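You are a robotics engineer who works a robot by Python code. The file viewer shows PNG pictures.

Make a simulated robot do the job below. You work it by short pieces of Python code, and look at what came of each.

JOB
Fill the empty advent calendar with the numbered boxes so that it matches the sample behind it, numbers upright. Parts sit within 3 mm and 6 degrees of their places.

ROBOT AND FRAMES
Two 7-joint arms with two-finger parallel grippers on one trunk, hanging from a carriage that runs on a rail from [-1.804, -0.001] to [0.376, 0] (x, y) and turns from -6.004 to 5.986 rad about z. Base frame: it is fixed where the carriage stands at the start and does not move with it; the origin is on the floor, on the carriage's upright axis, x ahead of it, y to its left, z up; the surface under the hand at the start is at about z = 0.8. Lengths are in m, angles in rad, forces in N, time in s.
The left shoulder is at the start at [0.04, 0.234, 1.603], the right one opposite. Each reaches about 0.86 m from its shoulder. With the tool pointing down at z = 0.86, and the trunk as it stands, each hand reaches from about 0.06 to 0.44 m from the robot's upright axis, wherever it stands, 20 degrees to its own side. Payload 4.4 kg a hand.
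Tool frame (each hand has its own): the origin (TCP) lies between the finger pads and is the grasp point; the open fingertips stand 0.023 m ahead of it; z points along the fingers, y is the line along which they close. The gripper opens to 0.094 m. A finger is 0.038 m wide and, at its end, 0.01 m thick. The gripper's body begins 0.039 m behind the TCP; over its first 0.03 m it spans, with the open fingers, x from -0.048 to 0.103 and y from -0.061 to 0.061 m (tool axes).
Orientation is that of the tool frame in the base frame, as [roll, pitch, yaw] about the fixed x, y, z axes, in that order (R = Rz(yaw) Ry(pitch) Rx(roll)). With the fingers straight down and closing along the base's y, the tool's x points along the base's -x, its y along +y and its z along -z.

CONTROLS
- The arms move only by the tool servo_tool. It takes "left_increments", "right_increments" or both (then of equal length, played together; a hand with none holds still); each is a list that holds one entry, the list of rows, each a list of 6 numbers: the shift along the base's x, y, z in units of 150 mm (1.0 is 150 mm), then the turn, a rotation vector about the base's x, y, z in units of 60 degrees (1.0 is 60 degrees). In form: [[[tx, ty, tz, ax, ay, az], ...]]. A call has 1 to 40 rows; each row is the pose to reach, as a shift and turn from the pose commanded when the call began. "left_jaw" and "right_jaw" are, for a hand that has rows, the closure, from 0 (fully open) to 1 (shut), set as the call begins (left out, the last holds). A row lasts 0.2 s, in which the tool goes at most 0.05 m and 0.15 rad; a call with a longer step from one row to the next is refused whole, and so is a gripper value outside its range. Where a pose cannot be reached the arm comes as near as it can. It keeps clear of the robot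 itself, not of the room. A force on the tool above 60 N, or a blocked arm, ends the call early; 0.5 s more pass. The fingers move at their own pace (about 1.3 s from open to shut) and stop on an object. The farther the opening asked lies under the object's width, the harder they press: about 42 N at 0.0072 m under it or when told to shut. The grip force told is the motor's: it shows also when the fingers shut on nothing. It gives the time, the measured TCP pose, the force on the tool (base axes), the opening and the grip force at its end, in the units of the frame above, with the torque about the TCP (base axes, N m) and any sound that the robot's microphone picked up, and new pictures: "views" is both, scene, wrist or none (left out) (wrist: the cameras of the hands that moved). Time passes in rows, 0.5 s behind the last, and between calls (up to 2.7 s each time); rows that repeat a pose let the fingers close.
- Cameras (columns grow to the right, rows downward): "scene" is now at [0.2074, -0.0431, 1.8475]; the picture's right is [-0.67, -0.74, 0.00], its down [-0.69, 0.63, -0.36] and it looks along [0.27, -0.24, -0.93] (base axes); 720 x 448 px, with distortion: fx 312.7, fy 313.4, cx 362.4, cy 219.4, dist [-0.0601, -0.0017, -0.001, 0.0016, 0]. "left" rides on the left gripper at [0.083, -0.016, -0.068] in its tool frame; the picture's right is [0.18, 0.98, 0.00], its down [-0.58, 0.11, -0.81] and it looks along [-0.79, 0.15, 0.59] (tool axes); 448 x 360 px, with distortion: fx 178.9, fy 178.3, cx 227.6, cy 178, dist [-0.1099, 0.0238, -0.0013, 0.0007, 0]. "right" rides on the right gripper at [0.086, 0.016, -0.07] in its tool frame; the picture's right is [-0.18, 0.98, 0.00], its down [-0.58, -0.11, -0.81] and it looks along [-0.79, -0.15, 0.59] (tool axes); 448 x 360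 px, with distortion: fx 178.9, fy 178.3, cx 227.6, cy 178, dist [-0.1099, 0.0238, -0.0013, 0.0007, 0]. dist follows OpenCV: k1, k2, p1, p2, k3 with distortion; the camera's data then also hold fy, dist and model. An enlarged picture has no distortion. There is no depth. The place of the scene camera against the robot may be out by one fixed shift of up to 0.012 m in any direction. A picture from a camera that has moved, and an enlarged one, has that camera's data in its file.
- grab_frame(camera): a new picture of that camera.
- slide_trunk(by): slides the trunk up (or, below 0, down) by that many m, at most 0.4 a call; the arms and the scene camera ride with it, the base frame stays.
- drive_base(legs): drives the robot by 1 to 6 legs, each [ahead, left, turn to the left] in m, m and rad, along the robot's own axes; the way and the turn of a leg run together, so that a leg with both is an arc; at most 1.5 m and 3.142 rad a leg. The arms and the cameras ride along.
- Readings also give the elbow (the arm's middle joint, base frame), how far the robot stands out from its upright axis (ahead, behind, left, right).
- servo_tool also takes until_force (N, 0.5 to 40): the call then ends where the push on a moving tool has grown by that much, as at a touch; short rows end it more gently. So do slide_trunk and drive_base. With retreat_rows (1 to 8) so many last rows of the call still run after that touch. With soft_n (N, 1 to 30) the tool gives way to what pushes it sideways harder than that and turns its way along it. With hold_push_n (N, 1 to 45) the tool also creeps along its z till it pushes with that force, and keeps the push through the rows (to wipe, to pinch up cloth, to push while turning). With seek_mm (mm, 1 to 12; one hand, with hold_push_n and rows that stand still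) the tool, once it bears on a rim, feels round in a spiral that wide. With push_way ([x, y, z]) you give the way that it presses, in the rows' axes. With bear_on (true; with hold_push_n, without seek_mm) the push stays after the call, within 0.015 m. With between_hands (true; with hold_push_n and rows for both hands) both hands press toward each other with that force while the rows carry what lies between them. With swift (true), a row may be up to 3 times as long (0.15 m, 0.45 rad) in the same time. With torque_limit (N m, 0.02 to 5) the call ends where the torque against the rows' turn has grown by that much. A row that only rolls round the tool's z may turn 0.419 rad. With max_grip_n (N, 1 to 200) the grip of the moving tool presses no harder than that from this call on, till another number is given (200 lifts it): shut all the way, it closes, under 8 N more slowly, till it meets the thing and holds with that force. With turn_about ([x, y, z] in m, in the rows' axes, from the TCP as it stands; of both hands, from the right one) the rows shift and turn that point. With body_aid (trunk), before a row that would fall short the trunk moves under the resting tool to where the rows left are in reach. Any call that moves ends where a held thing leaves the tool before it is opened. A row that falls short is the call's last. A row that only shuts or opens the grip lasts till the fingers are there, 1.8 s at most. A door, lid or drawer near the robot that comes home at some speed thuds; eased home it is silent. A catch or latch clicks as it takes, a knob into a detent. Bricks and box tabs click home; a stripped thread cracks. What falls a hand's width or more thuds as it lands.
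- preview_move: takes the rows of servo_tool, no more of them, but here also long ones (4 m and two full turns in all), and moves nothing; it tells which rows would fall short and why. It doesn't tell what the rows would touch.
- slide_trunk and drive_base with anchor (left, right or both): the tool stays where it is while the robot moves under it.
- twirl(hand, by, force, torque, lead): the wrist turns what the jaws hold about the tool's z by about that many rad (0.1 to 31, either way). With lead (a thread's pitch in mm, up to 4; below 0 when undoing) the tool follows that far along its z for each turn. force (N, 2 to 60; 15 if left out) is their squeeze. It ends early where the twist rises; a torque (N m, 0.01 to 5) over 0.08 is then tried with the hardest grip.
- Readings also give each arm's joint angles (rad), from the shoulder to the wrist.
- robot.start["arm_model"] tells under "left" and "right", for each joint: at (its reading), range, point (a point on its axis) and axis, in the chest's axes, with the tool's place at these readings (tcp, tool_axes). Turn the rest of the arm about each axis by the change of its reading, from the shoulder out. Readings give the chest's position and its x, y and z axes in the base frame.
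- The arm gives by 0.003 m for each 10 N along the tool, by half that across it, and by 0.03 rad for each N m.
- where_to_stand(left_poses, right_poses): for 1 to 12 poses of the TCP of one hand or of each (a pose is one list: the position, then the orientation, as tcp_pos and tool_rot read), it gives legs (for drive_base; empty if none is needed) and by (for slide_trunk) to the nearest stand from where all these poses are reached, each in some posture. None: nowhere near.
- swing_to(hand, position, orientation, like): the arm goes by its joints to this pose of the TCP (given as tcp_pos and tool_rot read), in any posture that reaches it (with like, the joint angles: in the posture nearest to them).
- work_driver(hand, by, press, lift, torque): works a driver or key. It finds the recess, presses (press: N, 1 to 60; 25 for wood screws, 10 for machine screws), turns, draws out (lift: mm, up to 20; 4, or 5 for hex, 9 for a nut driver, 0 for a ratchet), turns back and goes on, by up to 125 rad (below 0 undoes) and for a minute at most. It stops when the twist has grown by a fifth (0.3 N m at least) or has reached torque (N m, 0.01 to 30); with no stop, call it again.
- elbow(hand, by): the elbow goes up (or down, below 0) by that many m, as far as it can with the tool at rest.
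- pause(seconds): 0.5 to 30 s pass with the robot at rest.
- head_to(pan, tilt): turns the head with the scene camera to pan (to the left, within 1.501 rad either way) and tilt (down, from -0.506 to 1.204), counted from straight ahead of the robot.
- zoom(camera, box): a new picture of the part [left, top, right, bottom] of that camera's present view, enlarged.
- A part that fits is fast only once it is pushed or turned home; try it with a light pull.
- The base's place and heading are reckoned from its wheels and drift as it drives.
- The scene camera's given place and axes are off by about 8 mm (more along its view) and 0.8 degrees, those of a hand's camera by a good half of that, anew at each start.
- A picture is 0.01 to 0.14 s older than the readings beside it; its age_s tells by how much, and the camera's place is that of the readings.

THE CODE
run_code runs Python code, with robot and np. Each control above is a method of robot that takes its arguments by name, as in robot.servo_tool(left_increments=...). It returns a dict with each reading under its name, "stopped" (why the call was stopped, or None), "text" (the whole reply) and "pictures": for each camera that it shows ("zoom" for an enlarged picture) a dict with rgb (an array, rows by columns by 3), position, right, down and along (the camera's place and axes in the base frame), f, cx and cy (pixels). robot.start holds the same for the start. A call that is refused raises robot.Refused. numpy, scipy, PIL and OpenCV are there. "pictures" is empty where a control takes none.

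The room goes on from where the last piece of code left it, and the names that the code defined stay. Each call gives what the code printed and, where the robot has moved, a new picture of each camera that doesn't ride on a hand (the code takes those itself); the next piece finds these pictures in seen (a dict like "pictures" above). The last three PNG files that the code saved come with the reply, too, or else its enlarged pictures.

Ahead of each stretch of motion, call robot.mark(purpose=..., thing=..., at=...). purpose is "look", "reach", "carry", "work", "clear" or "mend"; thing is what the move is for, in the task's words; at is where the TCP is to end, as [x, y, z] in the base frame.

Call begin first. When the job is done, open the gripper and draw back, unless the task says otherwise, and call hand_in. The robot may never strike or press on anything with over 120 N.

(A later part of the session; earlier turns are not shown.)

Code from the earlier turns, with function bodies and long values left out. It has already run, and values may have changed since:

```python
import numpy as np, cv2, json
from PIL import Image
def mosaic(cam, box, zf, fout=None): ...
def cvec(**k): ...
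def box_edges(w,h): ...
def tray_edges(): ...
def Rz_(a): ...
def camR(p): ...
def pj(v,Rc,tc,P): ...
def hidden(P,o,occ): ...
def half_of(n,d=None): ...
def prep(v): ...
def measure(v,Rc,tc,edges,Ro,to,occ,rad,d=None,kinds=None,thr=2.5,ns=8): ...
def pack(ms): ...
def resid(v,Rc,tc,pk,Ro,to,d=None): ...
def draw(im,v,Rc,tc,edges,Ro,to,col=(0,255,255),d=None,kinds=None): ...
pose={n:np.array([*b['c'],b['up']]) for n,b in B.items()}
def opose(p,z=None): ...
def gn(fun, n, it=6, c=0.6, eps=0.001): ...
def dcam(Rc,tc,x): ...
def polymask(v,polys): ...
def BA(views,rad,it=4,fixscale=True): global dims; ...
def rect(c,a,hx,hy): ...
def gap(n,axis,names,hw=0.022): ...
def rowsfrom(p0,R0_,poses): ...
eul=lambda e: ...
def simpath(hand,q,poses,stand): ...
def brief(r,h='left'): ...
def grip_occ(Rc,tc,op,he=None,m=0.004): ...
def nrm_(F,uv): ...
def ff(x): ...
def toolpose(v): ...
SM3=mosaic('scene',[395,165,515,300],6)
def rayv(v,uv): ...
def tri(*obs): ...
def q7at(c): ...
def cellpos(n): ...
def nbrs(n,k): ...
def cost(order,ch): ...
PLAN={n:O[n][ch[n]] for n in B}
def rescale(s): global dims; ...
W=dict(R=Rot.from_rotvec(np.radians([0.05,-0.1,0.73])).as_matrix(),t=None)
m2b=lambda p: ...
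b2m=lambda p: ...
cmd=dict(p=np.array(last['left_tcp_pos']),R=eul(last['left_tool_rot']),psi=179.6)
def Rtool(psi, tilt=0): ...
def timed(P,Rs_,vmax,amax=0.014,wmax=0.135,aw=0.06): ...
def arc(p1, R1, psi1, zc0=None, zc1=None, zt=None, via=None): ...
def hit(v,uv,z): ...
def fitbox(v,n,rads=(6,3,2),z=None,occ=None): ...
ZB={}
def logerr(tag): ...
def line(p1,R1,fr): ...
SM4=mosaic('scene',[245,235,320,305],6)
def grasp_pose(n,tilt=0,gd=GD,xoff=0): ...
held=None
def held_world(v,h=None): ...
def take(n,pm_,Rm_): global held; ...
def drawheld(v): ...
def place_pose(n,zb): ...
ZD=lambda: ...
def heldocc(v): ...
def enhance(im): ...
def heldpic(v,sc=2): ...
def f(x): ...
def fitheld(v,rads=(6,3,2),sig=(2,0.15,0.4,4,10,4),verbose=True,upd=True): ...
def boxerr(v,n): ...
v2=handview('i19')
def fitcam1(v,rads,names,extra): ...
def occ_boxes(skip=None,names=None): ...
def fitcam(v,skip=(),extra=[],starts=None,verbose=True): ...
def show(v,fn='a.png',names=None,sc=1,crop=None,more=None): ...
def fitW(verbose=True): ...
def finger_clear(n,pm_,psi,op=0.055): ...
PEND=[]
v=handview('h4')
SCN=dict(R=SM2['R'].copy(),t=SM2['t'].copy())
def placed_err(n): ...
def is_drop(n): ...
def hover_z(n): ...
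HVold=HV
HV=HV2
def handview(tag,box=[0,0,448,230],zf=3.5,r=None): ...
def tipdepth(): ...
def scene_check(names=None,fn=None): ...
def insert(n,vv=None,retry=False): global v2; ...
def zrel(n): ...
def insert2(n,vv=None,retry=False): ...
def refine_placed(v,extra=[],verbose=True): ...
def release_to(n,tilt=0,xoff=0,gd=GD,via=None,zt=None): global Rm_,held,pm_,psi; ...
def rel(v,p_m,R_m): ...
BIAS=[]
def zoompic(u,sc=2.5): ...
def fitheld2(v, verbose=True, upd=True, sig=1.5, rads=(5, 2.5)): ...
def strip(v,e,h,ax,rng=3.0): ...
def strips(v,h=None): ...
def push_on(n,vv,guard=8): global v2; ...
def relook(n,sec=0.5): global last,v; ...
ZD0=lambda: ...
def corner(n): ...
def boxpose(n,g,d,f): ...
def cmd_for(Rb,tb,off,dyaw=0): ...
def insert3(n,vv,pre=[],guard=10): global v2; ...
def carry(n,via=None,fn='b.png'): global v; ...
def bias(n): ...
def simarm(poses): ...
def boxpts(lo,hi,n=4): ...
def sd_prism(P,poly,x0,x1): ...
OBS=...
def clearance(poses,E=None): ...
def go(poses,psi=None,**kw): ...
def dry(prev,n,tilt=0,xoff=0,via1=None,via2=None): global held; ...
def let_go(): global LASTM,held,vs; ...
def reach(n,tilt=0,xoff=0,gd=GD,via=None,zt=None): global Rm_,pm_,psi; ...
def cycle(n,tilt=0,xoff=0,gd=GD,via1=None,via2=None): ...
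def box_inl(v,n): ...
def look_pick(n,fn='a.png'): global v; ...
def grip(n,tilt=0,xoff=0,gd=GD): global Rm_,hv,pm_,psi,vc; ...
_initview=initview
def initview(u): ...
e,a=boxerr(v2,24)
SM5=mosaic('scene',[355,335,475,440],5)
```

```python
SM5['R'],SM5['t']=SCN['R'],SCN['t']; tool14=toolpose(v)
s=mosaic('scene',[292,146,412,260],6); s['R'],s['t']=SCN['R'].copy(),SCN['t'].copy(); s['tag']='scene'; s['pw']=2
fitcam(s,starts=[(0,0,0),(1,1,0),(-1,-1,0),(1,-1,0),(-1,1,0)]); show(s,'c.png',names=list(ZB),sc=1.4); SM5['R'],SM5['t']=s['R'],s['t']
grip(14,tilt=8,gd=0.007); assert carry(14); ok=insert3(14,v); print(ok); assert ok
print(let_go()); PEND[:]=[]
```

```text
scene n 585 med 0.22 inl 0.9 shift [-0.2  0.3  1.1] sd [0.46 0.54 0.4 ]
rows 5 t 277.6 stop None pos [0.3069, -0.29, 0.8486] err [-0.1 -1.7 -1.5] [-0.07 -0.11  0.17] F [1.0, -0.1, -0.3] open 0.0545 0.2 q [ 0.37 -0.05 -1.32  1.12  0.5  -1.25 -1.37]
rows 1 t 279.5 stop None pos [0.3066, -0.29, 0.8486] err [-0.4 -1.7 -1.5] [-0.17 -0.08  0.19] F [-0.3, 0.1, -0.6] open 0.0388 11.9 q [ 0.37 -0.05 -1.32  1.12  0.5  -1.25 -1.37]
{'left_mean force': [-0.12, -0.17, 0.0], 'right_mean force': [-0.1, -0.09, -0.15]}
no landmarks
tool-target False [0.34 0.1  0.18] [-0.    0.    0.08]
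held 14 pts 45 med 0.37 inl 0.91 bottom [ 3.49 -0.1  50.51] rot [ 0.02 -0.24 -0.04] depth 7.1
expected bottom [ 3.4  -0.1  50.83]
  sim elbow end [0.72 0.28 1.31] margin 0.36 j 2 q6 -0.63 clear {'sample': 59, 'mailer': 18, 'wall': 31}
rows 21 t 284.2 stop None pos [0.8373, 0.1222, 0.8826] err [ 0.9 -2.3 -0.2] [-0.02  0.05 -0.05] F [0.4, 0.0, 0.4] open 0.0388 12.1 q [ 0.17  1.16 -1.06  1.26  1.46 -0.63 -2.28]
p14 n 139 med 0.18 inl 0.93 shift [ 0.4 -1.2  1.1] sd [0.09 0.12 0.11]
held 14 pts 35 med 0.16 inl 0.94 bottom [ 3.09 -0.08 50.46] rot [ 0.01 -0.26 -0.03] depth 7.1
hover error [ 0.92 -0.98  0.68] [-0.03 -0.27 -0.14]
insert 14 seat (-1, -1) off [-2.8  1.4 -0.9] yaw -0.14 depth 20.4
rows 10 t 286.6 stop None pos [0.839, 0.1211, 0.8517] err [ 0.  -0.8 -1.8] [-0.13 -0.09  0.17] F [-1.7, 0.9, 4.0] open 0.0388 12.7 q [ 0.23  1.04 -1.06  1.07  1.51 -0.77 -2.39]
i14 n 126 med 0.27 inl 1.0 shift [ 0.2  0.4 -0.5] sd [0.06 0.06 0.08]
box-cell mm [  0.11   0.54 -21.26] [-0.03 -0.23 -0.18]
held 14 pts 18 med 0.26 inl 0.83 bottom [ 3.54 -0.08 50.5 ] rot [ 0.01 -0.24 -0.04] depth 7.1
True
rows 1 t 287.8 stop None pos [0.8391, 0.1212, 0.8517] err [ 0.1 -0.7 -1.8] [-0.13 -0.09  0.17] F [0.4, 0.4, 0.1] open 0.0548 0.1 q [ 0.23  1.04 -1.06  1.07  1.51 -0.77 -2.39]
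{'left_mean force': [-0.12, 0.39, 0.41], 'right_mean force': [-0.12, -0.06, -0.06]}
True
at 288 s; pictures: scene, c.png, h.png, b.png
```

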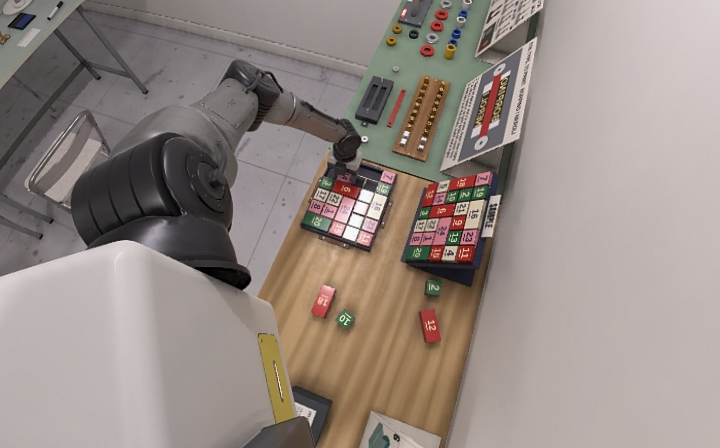

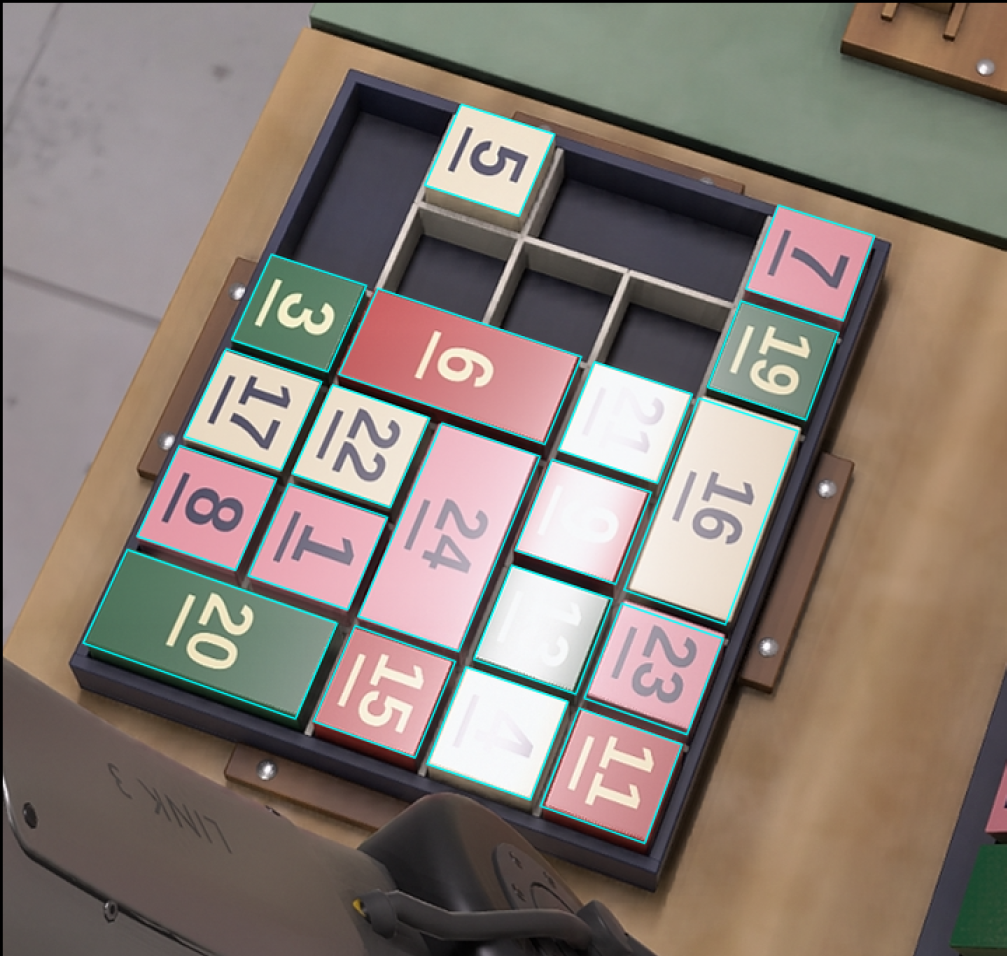

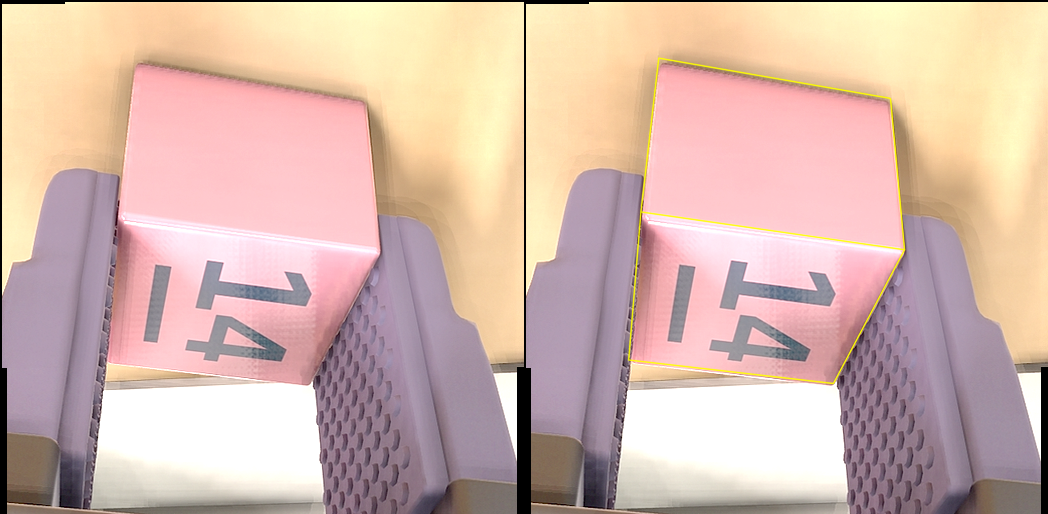

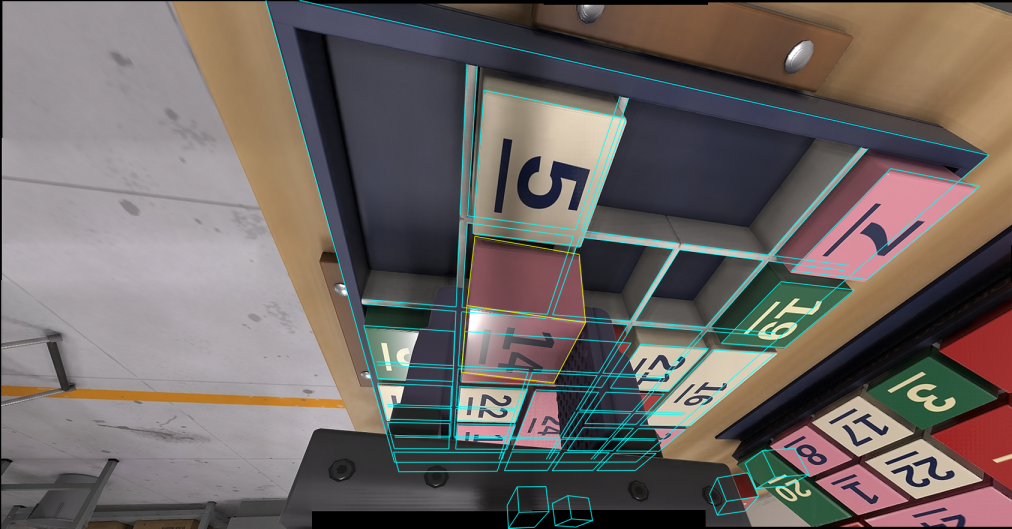

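```python
cycle(18); assert let_go(); PEND[:]=[]
cycle(10); print(let_go()); PEND[:]=[]
u=[x for x in HV if x['tag']=='c23']
if u:
    u=u[0]; Image.fromarray(enhance(u['rgb'][:, 1000:])).save('c.png')
```

```text
finger clearance 16.8 10
  sim elbow end [0.6  0.28 1.18] margin 0.52 j 4 q6 -1.17 clear {}
rows 14 t 291.1 stop None pos [0.4478, 0.0349, 0.8655] err [-0.2  1.  -2.2] [-0.27  0.05  0.35] F [-0.3, 0.4, 0.1] open 0.0548 0.1 q [-0.13  0.77 -1.19  1.92  0.15 -1.16 -1.  ]
h18 n 58 med 0.21 inl 0.97 shift [ 0.7  1.7 -0.6] sd [0.14 0.21 0.2 ]
box 18 moved [ 0.01 -0.12  0.19] 42 0.9 tool-target [ 0.96  1.33 17.14]
rows 4 t 292.3 stop None pos [0.4464, 0.034, 0.8495] err [-1.1  0.8 -0.7] [-0.27  0.05  0.35] F [0.3, -0.7, 0.3] open 0.0548 0.2 q [-0.12  0.74 -1.19  1.86  0.15 -1.12 -1.  ]
rows 1 t 294.5 stop None pos [0.4475, 0.0326, 0.8486] err [-0.  -0.6 -1.6] [-0.27  0.05  0.29] F [-0.1, -0.8, 0.0] open 0.0382 20.0 q [-0.12  0.74 -1.19  1.86  0.15 -1.12 -1.  ]
{'left_mean force': [-0.03, -0.14, 0.06], 'right_mean force': [-0.03, 0.03, 0.05]}
c18 n 25 med 0.25 inl 1.0 shift [ 1.2 -0.3  1.4] sd [0.71 0.45 0.61]
tool-target False [-0.    0.45  0.13] [ 0.   -0.   -0.22]
held 18 pts 37 med 0.82 inl 0.86 bottom [-0.39 -0.2  50.36] rot [ 0.06  0.3  -0.12] depth 7.5
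expected bottom [ 1.000e-02 -1.000e-01  4.999e+01]
  sim elbow end [0.69 0.25 1.24] margin 0.45 j 4 q6 -0.87 clear {}
rows 19 t 298.6 stop None pos [0.88, 0.0533, 0.8807] err [ 1.2 -1.7 -1.5] [-0.06 -0.09 -0.37] F [-0.1, -0.1, -0.5] open 0.0382 19.1 q [ 0.13  0.94 -0.66  1.17  1.03 -0.86 -0.62]
p18 n 156 med 0.33 inl 0.92 shift [ 1.6 -0.7  0. ] sd [0.1  0.09 0.05]
held 18 pts 35 med 0.45 inl 0.97 bottom [-0.45 -0.21 50.39] rot [ 0.08  0.48 -0.12] depth 7.5
hover error [ 1.46 -0.91  0.16] [-0.02 -0.18 -0.3 ]
insert 18 seat (-1, -1) off [-2.2 -0.  -0.6] yaw -0.3 depth 20.4
rows 10 t 300.9 stop None pos [0.8802, 0.0537, 0.8542] err [-0.6 -0.9  0.5] [ 0.17 -0.33  0.1 ] F [1.0, 0.3, 0.2] open 0.0382 19.5 q [ 0.21  0.85 -0.68  0.98  1.09 -0.91 -0.76]
i18 n 139 med 0.44 inl 0.85 shift [-1.2 -0.3  0.4] sd [0.08 0.07 0.05]
box-cell mm [ -0.97   0.72 -21.17] [ 0.39 -0.04 -0.02]
held 18 pts 26 med 0.12 inl 0.96 bottom [-0.6  -0.21 50.36] rot [ 0.07  0.33 -0.13] depth 7.5
OK
rows 1 t 301.7 stop None pos [0.8804, 0.0548, 0.8526] err [-0.4  0.2 -1.1] [0.06 0.2  0.04] F [0.1, 0.2, -0.6] open 0.0544 0.1 q [ 0.22  0.85 -0.68  0.96  1.1  -0.92 -0.78]
{'left_mean force': [0.25, 0.08, 0.94], 'right_mean force': [0.27, -0.11, -0.01]}
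finger clearance 169.9 12
  sim elbow end [0.54 0.24 1.14] margin 0.58 j 4 q6 -1.32 clear {}
rows 15 t 305.0 stop None pos [0.4215, -0.0425, 0.866] err [-1.4 -0.9 -1.8] [-0.26  0.1  -0.01] F [0.4, 0.7, 0.5] open 0.0544 0.0 q [-0.15  0.54 -1.02  1.85  0.14 -1.31  0.04]
h10 n 38 med 0.34 inl 0.92 shift [ 0.5  1.  -0.1] sd [0.31 0.2  0.25]
box 10 moved [0.07 0.03 0.87] 39 1.0 tool-target [ 0.31  1.02 17.86]
rows 4 t 306.2 stop None pos [0.4226, -0.044, 0.8482] err [-0.2 -2.  -1.7] [-0.28  0.03 -0.14] F [-0.1, 0.2, 0.5] open 0.0544 0.0 q [-0.15  0.52 -1.01  1.78  0.14 -1.26  0.04]
rows 1 t 308.3 stop None pos [0.4227, -0.044, 0.8482] err [-0.1 -2.  -1.7] [-0.28  0.03 -0.14] F [-0.5, 0.2, -0.1] open 0.0387 11.8 q [-0.15  0.52 -1.01  1.78  0.14 -1.26  0.04]
{'left_mean force': [-0.1, 0.22, -0.04], 'right_mean force': [0.2, 0.14, 0.08]}
no landmarks
tool-target False [0.14 0.13 0.01] [-0.    0.    0.11]
held 10 pts 50 med 0.1 inl 1.0 bottom [ 0.23 -0.1  49.78] rot [ 0.02  0.15 -0.03] depth 8.1
expected bottom [-0.17 -0.1  49.87]
  sim elbow end [0.61 0.27 1.19] margin 0.5 j 4 q6 -1.2 clear {}
rows 21 t 313.0 stop None pos [0.8351, 0.0725, 0.8812] err [-0.  -0.1 -0.9] [-0.01 -0.16 -0.08] F [0.7, -0.2, -1.0] open 0.0387 12.4 q [-0.13  0.7  -0.11  1.34  0.6  -1.2   0.88]
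p10 n 149 med 0.25 inl 0.91 shift [-0.3 -0.8 -0.8] sd [0.07 0.09 0.07]
held 10 pts 39 med 0.43 inl 1.0 bottom [ 0.51 -0.1  49.77] rot [ 0.02  0.24 -0.03] depth 8.1
hover error [ 0.07 -1.54 -0.68] [-0.11 -0.1  -0.28]
insert 10 drop (1, -1) off [0.1 1.4 0.7] yaw -0.27 depth 11.2
rows 9 t 315.2 stop None pos [0.8375, 0.0769, 0.8629] err [-1.  -0.7 -0.8] [-0.18 -0.09  0.14] F [1.3, 0.3, 0.7] open 0.0387 12.3 q [-0.1   0.68 -0.09  1.22  0.74 -1.14  0.74]
i10 n 164 med 0.35 inl 0.91 shift [0.3 0.  0.1] sd [0.07 0.07 0.05]
box-cell mm [  0.17   0.17 -11.6 ] [-0.17 -0.06 -0.12]
held 10 pts 29 med 0.42 inl 1.0 bottom [ 0.29 -0.11 49.82] rot [ 0.03  0.25 -0.03] depth 8.0
OK
rows 1 t 315.9 stop None pos [0.8373, 0.0769, 0.8628] err [-1.2 -0.7 -0.9] [-0.18  0.02  0.14] F [0.3, 0.4, -1.1] open 0.0547 0.0 q [-0.1   0.68 -0.09  1.22  0.74 -1.14  0.74]
{'left_mean force': [0.37, -0.05, -0.09], 'right_mean force': [0.01, -0.12, 0.21]}
s10 n 162 med 0.39 inl 0.9 shift [-0.1  0.3 -0.1] sd [0.07 0.07 0.05]
seated 10 [0.2  0.22 0.   0.81] pts 24 of 27
True
at 316 s; pictures: scene, b.png, s.png, c.png
```

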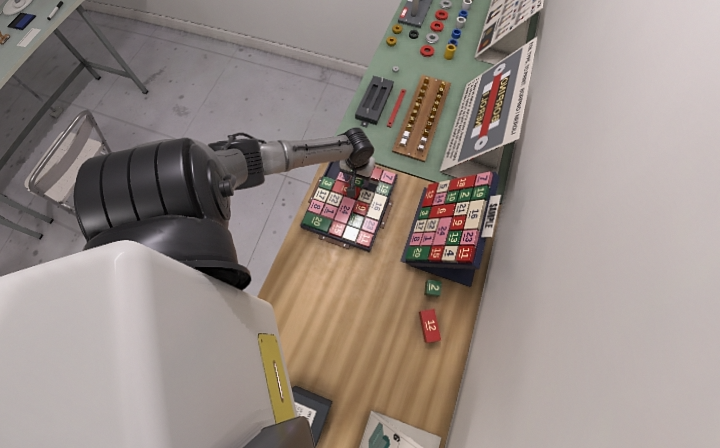

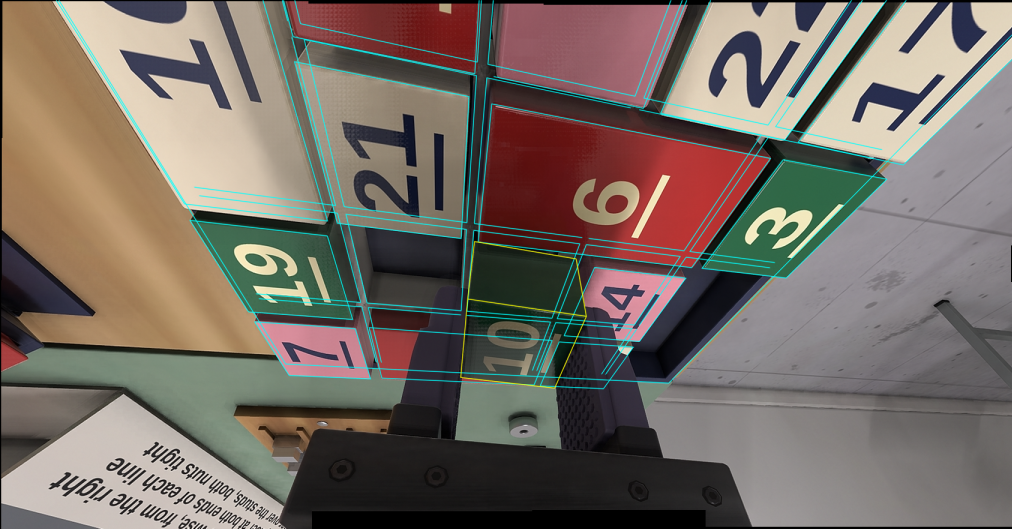

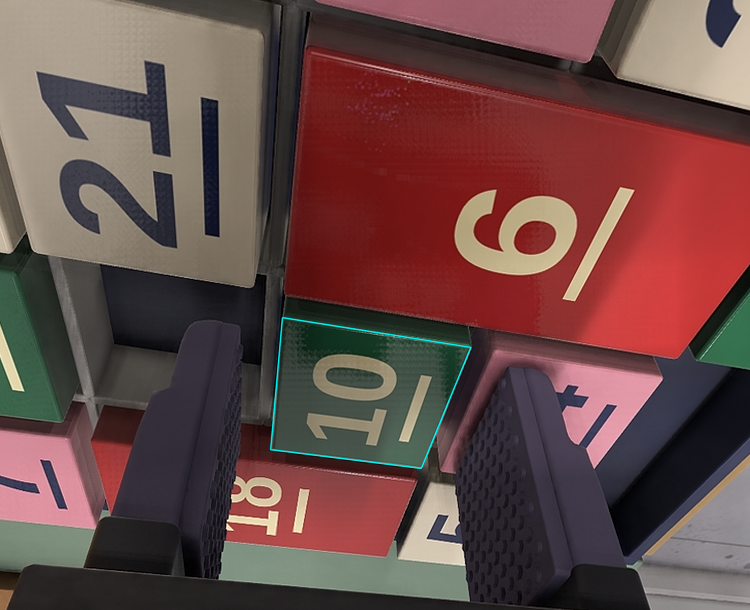

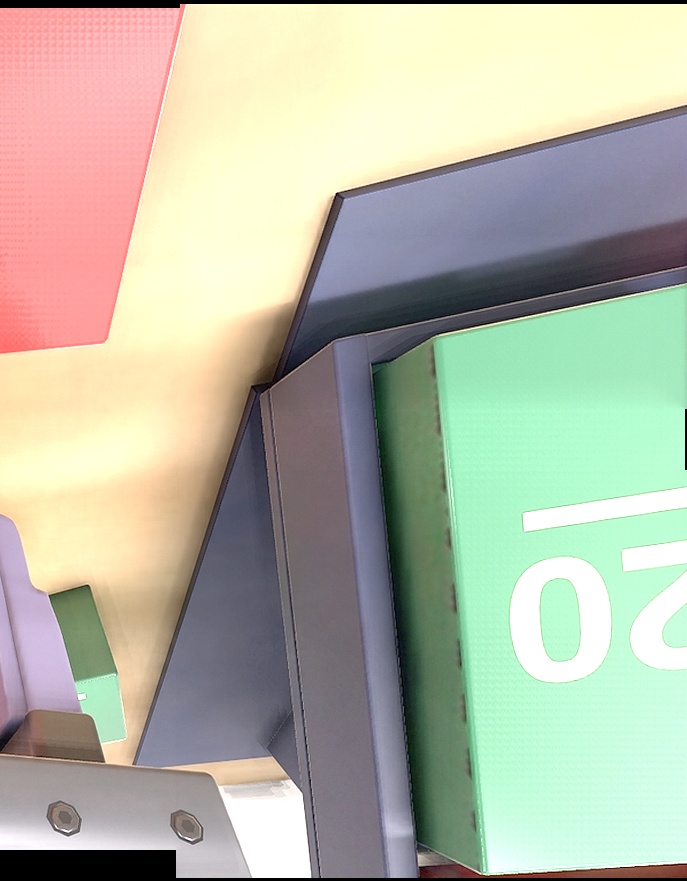

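```python
print(np.round(hit(u,(1252,386),0.803),4),np.round(hit(u,(1133,765),0.80),4),np.round(hit(u,(1334,194),0.80),4))
print('frame corner',tri((u,(1335,340)),(SM3,(63,580))),'20 corner',tri((u,(1436,336)),(SM3,(61,556))),tri((u,(1483,874)),(SM3,(194,561))))
def wire(im,v,Rt,tt,lo,hi,col,sc):
    P=boxpts(lo,hi,2); uv,_=pj(v,v['R'],v['t'],P@Rt.T+tt); uv=(uv*sc).astype(int)
    for i in range(8):
        for j in range(i):
            if (np.abs(P[i]-P[j])>1e-9).sum()==1: cv2.line(im,tuple(uv[i].tolist()),tuple(uv[j].tolist()),col,1,cv2.LINE_AA)
SM4['R'],SM4['t']=SCN['R'],SCN['t']; t19=[x for x in HVold if x['tag']=='t19'][0]
for vv,(Rt,tt),fn in ((SM5,tool14,'a.png'),(SM4,toolpose(t19),'b.png')):
    sc=2; im=cv2.resize(np.clip(vv['rgb']*1.4,0,255).astype(np.uint8),None,fx=sc,fy=sc)
    wire(im,vv,Rt,tt,[-.058,-.022,-.115],[-.03,.022,-.055],(0,255,255),sc); wire(im,vv,Rt,tt,[-.031,-.048,-.10],[.031,.048,-.039],(255,255,0),sc)
    c,z=pj(vv,vv['R'],vv['t'],tt-Rt[:,2]*0.162); cv2.circle(im,tuple((c*sc).astype(int).tolist()),int(0.068/z*vv['f']*sc),(255,0,0),1)
    Image.fromarray(im).save(fn)
```

```text
[ 0.6333 -0.1616  0.803 ] [ 0.6337 -0.3504  0.8   ] [ 0.6388 -0.1299  0.8   ]
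frame corner (array([ 0.6354, -0.1449,  0.8197]), [0.5, 0.5]) 20 corner (array([ 0.6429, -0.14  ,  0.8317]), [0.0, 0.0]) (array([ 0.6426, -0.1951,  0.8965]), [0.1, 0.1])
at 316 s; pictures: a.png, b.png
```

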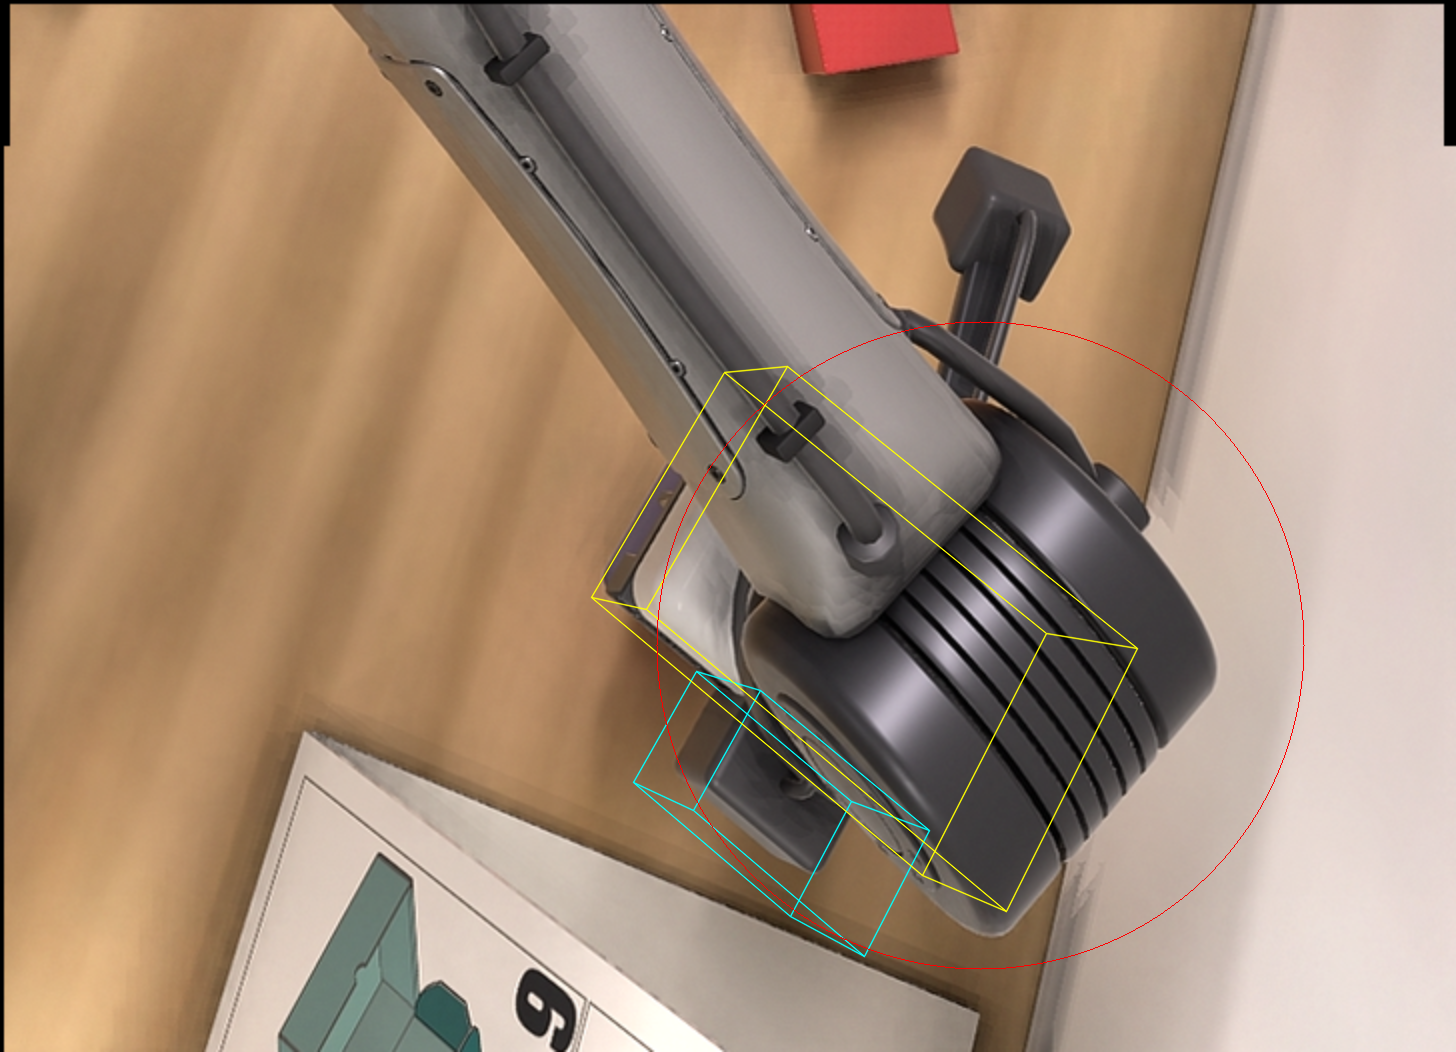

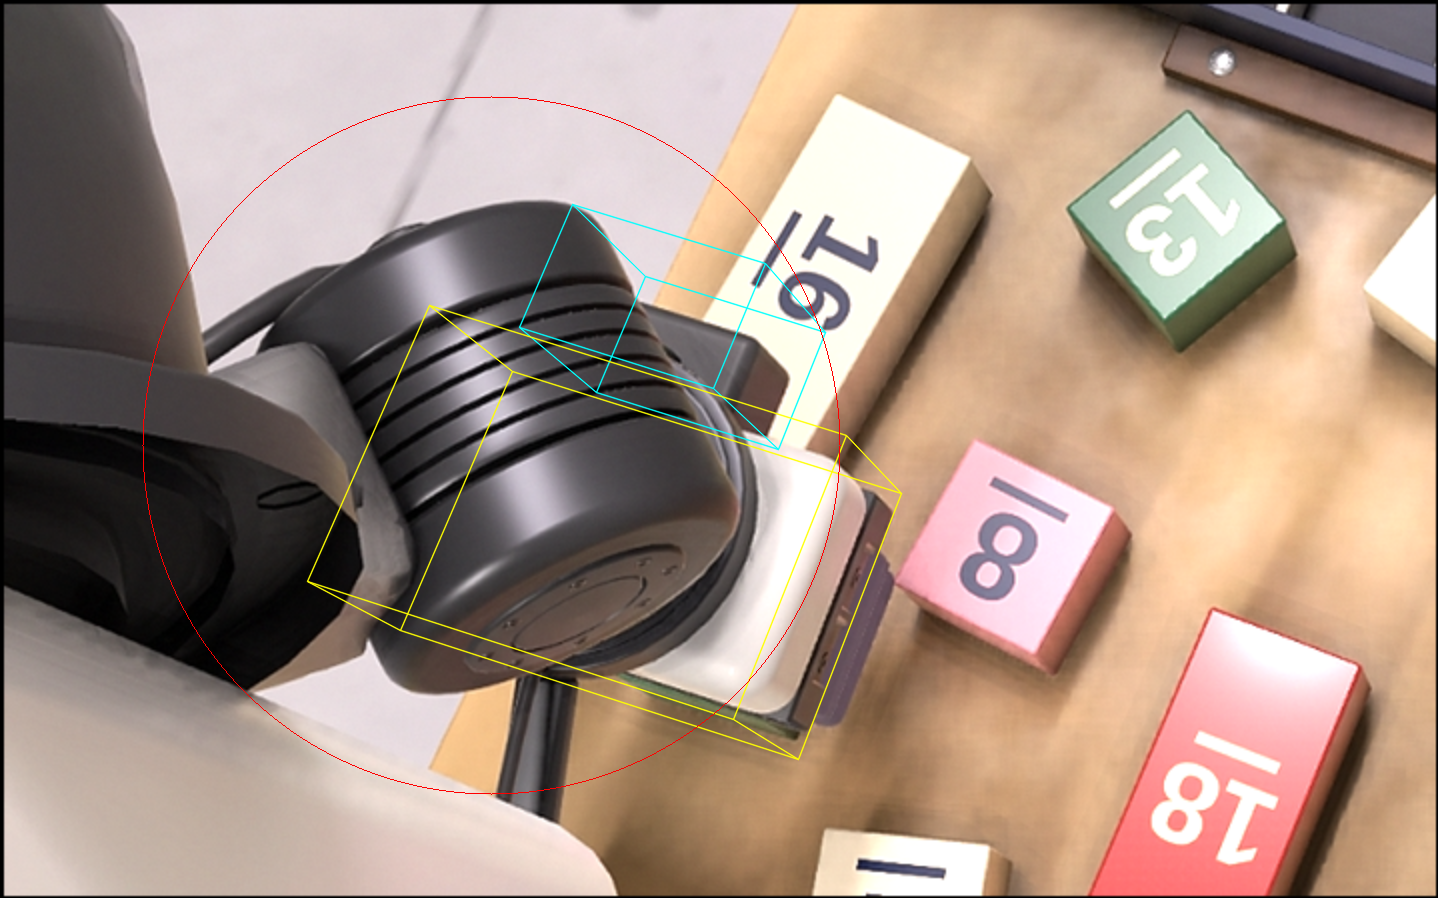

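```python
OBS['sample']=(OBS['sample'][0],0.6335,0.91)
GP=np.vstack([boxpts([-.019,-.039,-.02],[.019,.039,.0245]),boxpts([-.024,-.046,-.04],[.024,.046,-.018]),boxpts([-.030,-.047,-.10],[.030,.047,-.039],5),boxpts([-.05,-.017,-.095],[-.03,.017,-.05]),boxpts([.075,-.04,-.10],[.108,.005,-.045]),boxpts([.03,-.02,-.12],[.075,.0,-.085],3)])
def clearance(poses,E=None):
    out={k:9 for k in OBS}
    for i,(p,R) in enumerate(poses):
        pm=b2m(p); Rm=W['R'].T@R; P=GP
        if held is not None: h=half_of(held['n']); P=np.vstack([P,boxpts([-h[0],-h[1],0],[h[0],h[1],2*h[2]],3)@held['R'].T+held['t']])
        P=P@Rm.T+pm; wr=pm-Rm[:,2]*0.162; S=wr[None] if E is None else np.linspace(wr,b2m(E[i]),5); rad=np.array([0.061,0.045,0.045,0.05,0.07])[:len(S)]
        for k,o in OBS.items(): out[k]=min(out[k],sd_prism(P,*o).min(),(sd_prism(S,*o)-rad).min())
    return {k:int(round(d*1000)) for k,d in out.items() if d<0.06}
print(pose[2])
for t in (8,10,12):
    for xo in (0.003,0.006): print(t,xo,end=' '); dry(10,2,tilt=t,xoff=xo,via1=(-0.085,0.035),via2=(-0.085,0.035))
```

```text
[ 0.58899399 -0.24243506 -1.37674837]
8 0.003 2 reach {'sample': 6} grasp {'sample': 6} carry {'sample': 6}
8 0.006 2 reach {'sample': 9} grasp {'sample': 9} carry {'sample': 9}
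10 0.003 2 reach {'sample': 9} grasp {'sample': 9} carry {'sample': 9}
10 0.006 2 reach {'sample': 11} grasp {'sample': 11} carry {'sample': 12}
12 0.003 2 reach {'sample': 11} grasp {'sample': 11} carry {'sample': 11}
12 0.006 2 reach {'sample': 14} grasp {'sample': 14} carry {'sample': 14}
at 316 s; pictures: none, as the robot has not moved
```

```python
G2=dict(tilt=12,xoff=0.006,gd=0.0063)
reach(2,via=(-0.085,0.035),**G2); print(look_pick(2))
SM6=mosaic('scene',[385,225,485,330],6); Image.fromarray(np.clip(SM6['rgb']*1.3,0,255).astype(np.uint8)).save('b.png')
```

```text
finger clearance 28.4 12
  sim elbow end [0.47 0.05 1.11] margin 0.43 j 2 q6 -1.43 clear {'sample': 14}
rows 15 t 319.3 stop None pos [0.5811, -0.2518, 0.8721] err [ 0.4 -0.8 -1.2] [ 0.23  0.03 -0.08] F [-0.6, -0.3, 0.4] open 0.0547 0.1 q [ 0.13  0.02 -0.44  1.32 -0.14 -1.43  1.56]
h2 n 113 med 0.22 inl 0.96 shift [-1.1 -0.1 -0.8] sd [0.12 0.1  0.3 ]
box 2 moved [ 0.58  0.11 -0.88] 35 1.0 tool-target [-1.01 -0.5  21.25]
True
at 319 s; pictures: scene, a.png, b.png
```

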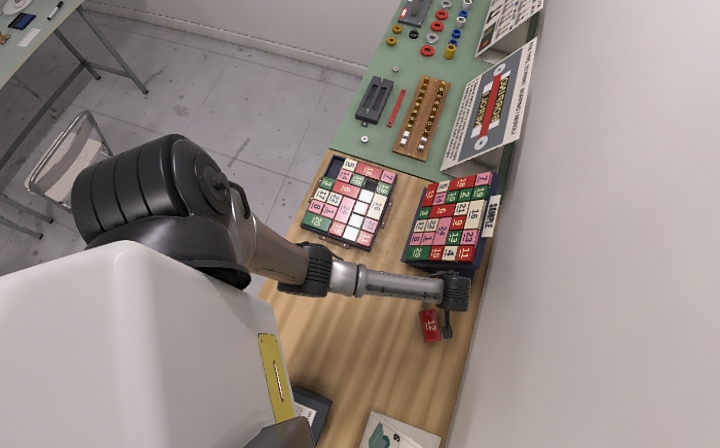

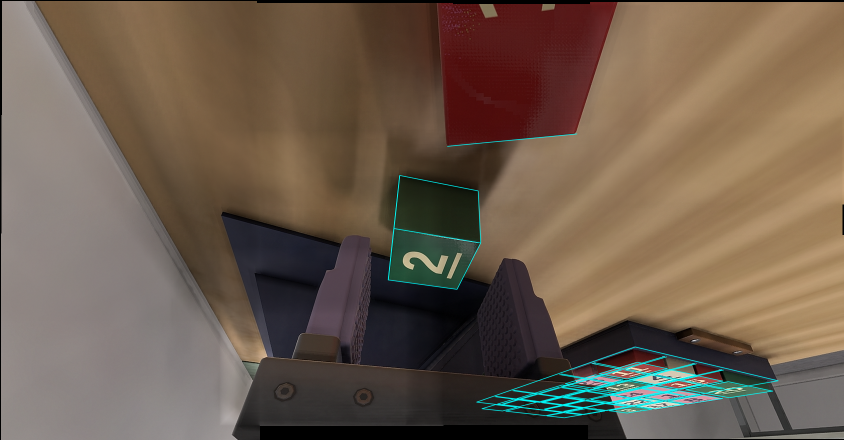

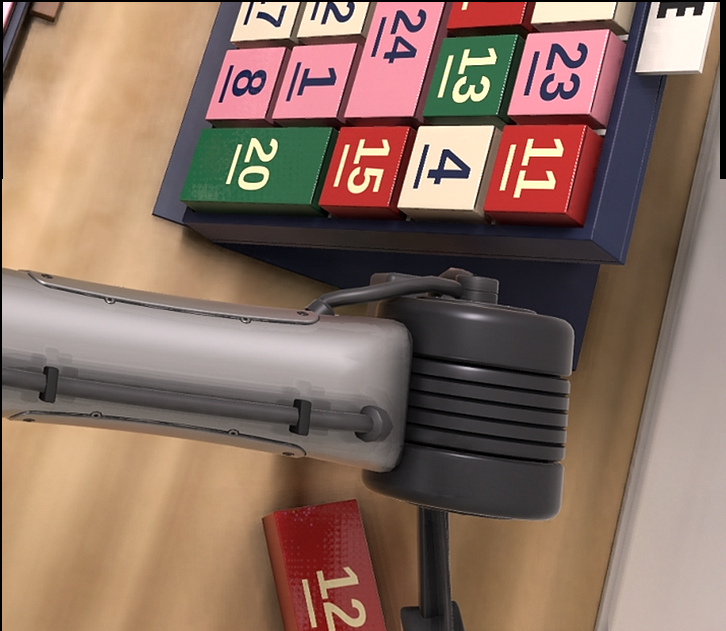

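```python
grip(2,**G2); assert carry(2,via=(-0.085,0.035)); ok=insert3(2,v); print(ok); assert ok
print(let_go()); PEND[:]=[]
```

```text
rows 5 t 320.7 stop None pos [0.5811, -0.2518, 0.8505] err [-0.6 -1.3 -1.2] [ 0.23  0.03 -0.08] F [0.2, 0.1, 0.2] open 0.0547 0.1 q [ 0.14  0.01 -0.43  1.23 -0.14 -1.36  1.57]
rows 1 t 322.7 stop None pos [0.5811, -0.252, 0.8506] err [-0.6 -1.5 -1.1] [ 0.23  0.03 -0.08] F [-0.3, 0.4, 0.9] open 0.039 12.6 q [ 0.14  0.01 -0.43  1.23 -0.14 -1.36  1.57]
{'left_mean force': [-0.1, 0.08, -0.17], 'right_mean force': [-0.1, 0.09, 0.0]}
c2 n 66 med 0.2 inl 1.0 shift [ 0.3 -1.   0.4] sd [0.5  0.86 0.52]
tool-target False [-0.19  0.15  0.08] [ 0.   -0.    1.01]
held 2 pts 42 med 0.1 inl 1.0 bottom [-0.75 -0.12 52.13] rot [ 0.02  0.02 -0.02] depth 5.1
expected bottom [-0.38 -0.1  52.34]
  sim elbow end [0.59 0.28 1.18] margin 0.42 j 2 q6 -0.98 clear {'sample': 13}
rows 16 t 326.4 stop None pos [0.8242, 0.0326, 0.8811] err [ 0.6 -2.8 -1.4] [-0.16  0.03 -0.  ] F [-0.7, -0.1, -0.7] open 0.0387 12.5 q [-0.19  0.68 -0.15  1.45  0.45 -0.97  1.07]
p2 n 138 med 0.19 inl 0.91 shift [ 1.2 -1.4 -0. ] sd [0.06 0.07 0.07]
held 2 pts 41 med 0.29 inl 0.95 bottom [-0.64 -0.13 52.17] rot [ 0.03  0.07 -0.03] depth 5.0
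hover error [ 0.96 -1.86 -0.44] [-0.11  0.18 -0.11]
insert 2 drop (-1, -1) off [-0.7  1.9  0.7] yaw -0.11 depth 8.9
rows 9 t 328.6 stop None pos [0.8258, 0.0323, 0.8671] err [-0.3 -1.4 -0.1] [ 0.16 -0.09  0.37] F [2.9, 0.0, 0.6] open 0.0387 12.4 q [-0.11  0.66 -0.2   1.35  0.48 -1.05  1.02]
i2 n 122 med 0.22 inl 0.94 shift [-0.5 -0.2  0.1] sd [0.06 0.05 0.07]
box-cell mm [-0.63  0.49 -9.17] [0.02 0.19 0.12]
held 2 pts 32 med 0.33 inl 0.94 bottom [-0.55 -0.11 52.13] rot [ 0.02  0.13 -0.02] depth 5.1
True
rows 1 t 329.5 stop None pos [0.8251, 0.0323, 0.8648] err [-1.  -1.4 -2.4] [ 0.27 -0.03 -0.14] F [0.3, 0.1, -0.2] open 0.0547 0.1 q [-0.11  0.66 -0.2   1.36  0.48 -1.05  1.02]
{'left_mean force': [1.36, -0.02, 0.01], 'right_mean force': [0.0, -0.22, -0.07]}
s2 n 130 med 0.25 inl 0.89 shift [-1.2  0.7 -1.1] sd [0.06 0.06 0.08]
seated 2 [-0.3  -0.67  0.19  0.22] pts 38 of 38
True
at 329 s; pictures: scene, h.png, b.png, s.png
```

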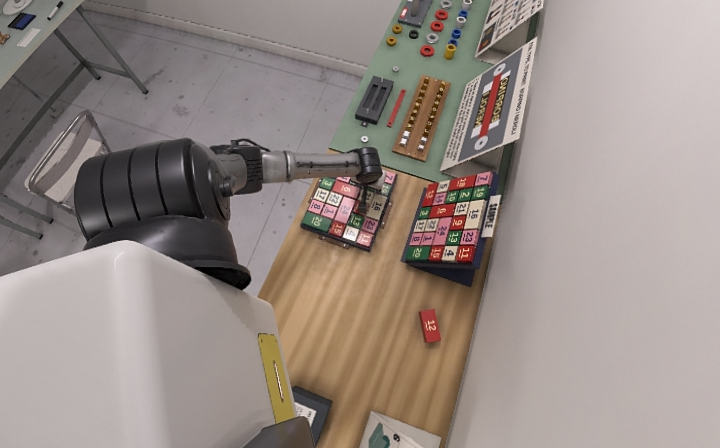

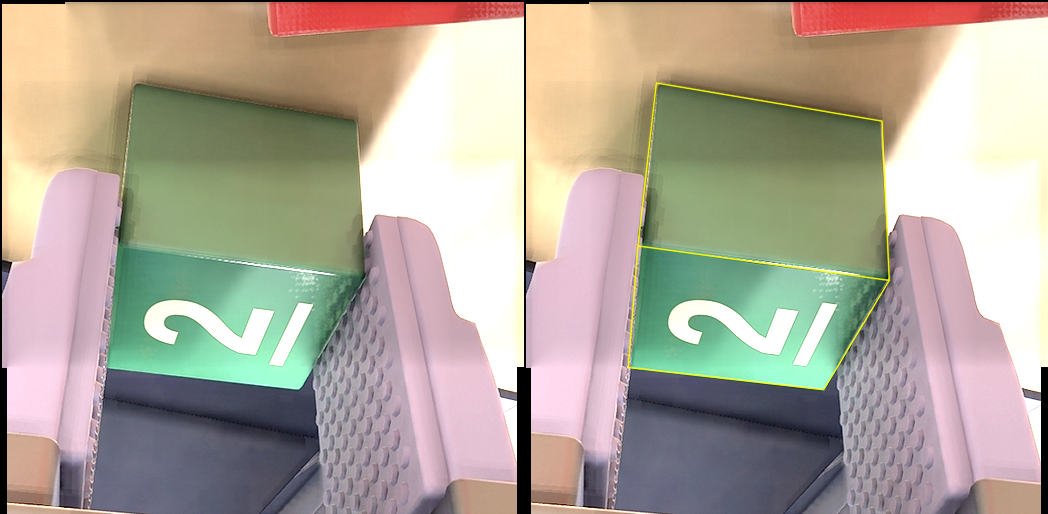

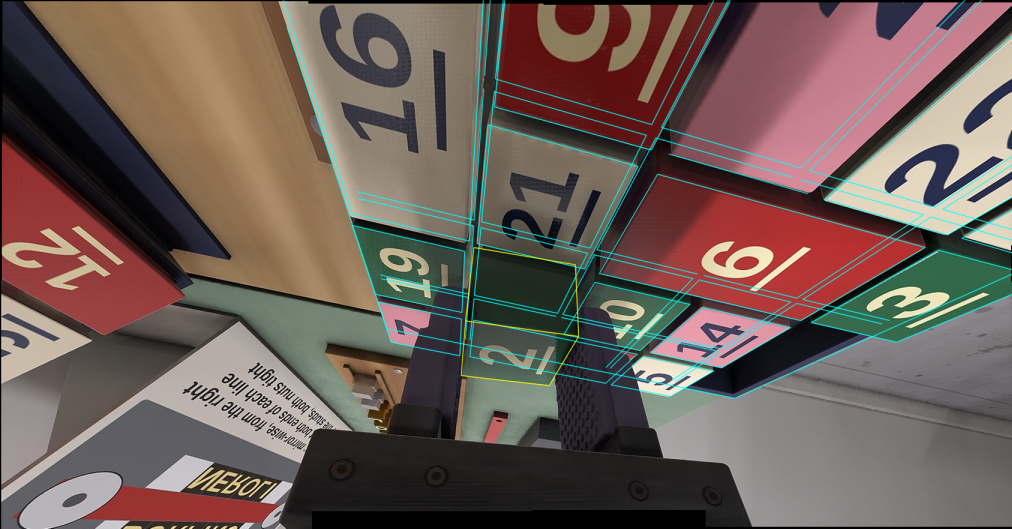

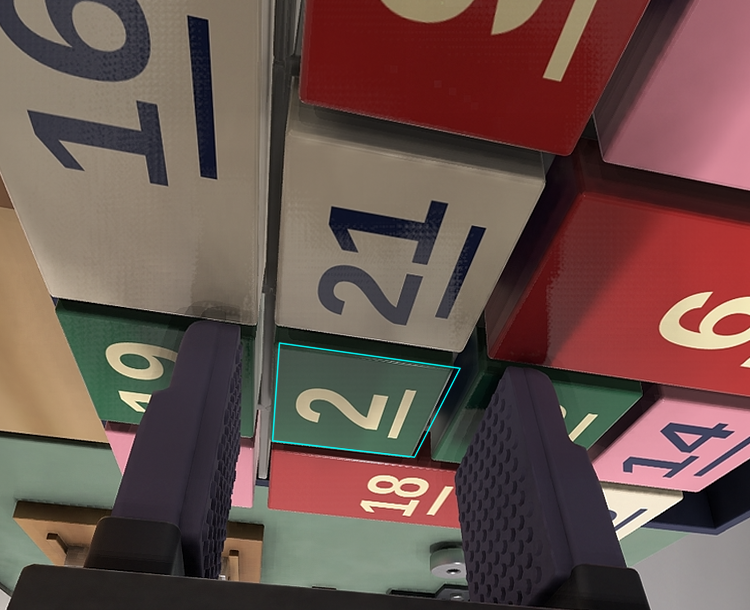

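```python
cycle(12,via1=(-0.04,0.04),via2=(-0.025,0.025)); print(let_go()); PEND[:]=[]
```

```text
finger clearance 1000 None
  sim elbow end [0.42 0.04 1.1 ] margin 0.31 j 2 q6 -1.44 clear {'sample': 31, 'wall': 38}
rows 15 t 332.8 stop None pos [0.4878, -0.2689, 0.8681] err [-0.8 -0.7 -0.1] [ 0.18 -0.03 -0.27] F [-0.3, -0.8, 0.2] open 0.0547 0.0 q [ 0.07 -0.09 -0.43  1.33 -0.05 -1.43  1.85]
h12 n 32 med 0.11 inl 0.91 shift [-1.  -2.3  1.4] sd [0.21 0.27 0.28]
box 12 moved [ 0.   -0.01  0.03] 34 0.94 tool-target [-0.95 -2.38 19.39]
rows 4 t 334.1 stop None pos [0.4878, -0.2683, 0.8485] err [-1.2 -1.1 -0.8] [0.2  0.05 0.13] F [0.9, -0.7, 0.5] open 0.0547 0.0 q [ 0.08 -0.1  -0.42  1.26 -0.06 -1.37  1.85]
rows 1 t 335.8 stop None pos [0.4877, -0.2681, 0.8484] err [-1.3 -0.9 -0.9] [0.18 0.1  0.13] F [0.6, -0.6, 0.3] open 0.0385 20.1 q [ 0.08 -0.1  -0.42  1.26 -0.06 -1.37  1.85]
{'left_mean force': [0.13, -0.04, 0.06], 'right_mean force': [-0.03, -0.2, -0.09]}
no landmarks
tool-target False [-0.19 -0.32 -0.02] [ 0.   -0.   -0.03]
held 12 pts 39 med 0.33 inl 0.97 bottom [-0.66 -0.06 49.61] rot [-0.02  0.16  0.  ] depth 8.3
expected bottom [-0.32 -0.1  49.85]
  sim elbow end [0.61 0.31 1.21] margin 0.31 j 2 q6 -1.08 clear {'sample': 29, 'wall': 39}
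rows 19 t 340.0 stop None pos [0.8613, 0.1666, 0.88] err [ 0.5 -2.2 -1.8] [ 0.31 -0.15 -0.14] F [-0.2, -0.1, -0.1] open 0.0382 18.9 q [-0.24  0.78  0.05  1.16  1.01 -1.08  0.49]
p12 n 123 med 0.3 inl 0.89 shift [-0.1 -0.9 -0.4] sd [0.13 0.09 0.1 ]
held 12 pts 30 med 0.14 inl 1.0 bottom [-0.52 -0.07 49.63] rot [-0.01  0.22 -0.  ] depth 8.2
hover error [-0.15 -1.13 -0.43] [ 0.03  0.05 -0.18]
insert 12 drop (-1, 1) off [0.1 1.1 0.4] yaw -0.18 depth 11.0
rows 9 t 342.3 stop None pos [0.8589, 0.1669, 0.8615] err [-0.7  0.4 -1.7] [-0.09 -0.02 -0.15] F [0.0, -0.1, -0.7] open 0.0382 19.2 q [-0.2   0.76 -0.01  1.12  0.89 -1.05  0.56]
i12 n 79 med 0.42 inl 0.8 shift [0.5 0.7 0.8] sd [0.14 0.13 0.07]
box-cell mm [ -0.21   0.85 -11.13] [-0.06  0.34  0.06]
held 12 pts 33 med 0.39 inl 0.94 bottom [-0.51 -0.06 49.61] rot [-0.01  0.26  0.01] depth 8.2
OK
rows 1 t 343.0 stop None pos [0.8589, 0.1669, 0.8613] err [-0.7  0.4 -1.9] [-0.09 -0.02 -0.15] F [-0.9, 0.5, -0.2] open 0.0547 0.2 q [-0.2   0.76 -0.01  1.12  0.89 -1.05  0.56]
{'left_mean force': [0.11, -0.41, -0.26], 'right_mean force': [0.31, -0.19, 0.16]}
s12 n 84 med 0.24 inl 0.85 shift [-0.3 -0.7  0.1] sd [0.11 0.1  0.07]
seated 12 [-0.92  0.58  0.37  1.05] pts 31 of 31
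True
at 343 s; pictures: scene, h.png, b.png, s.png
```

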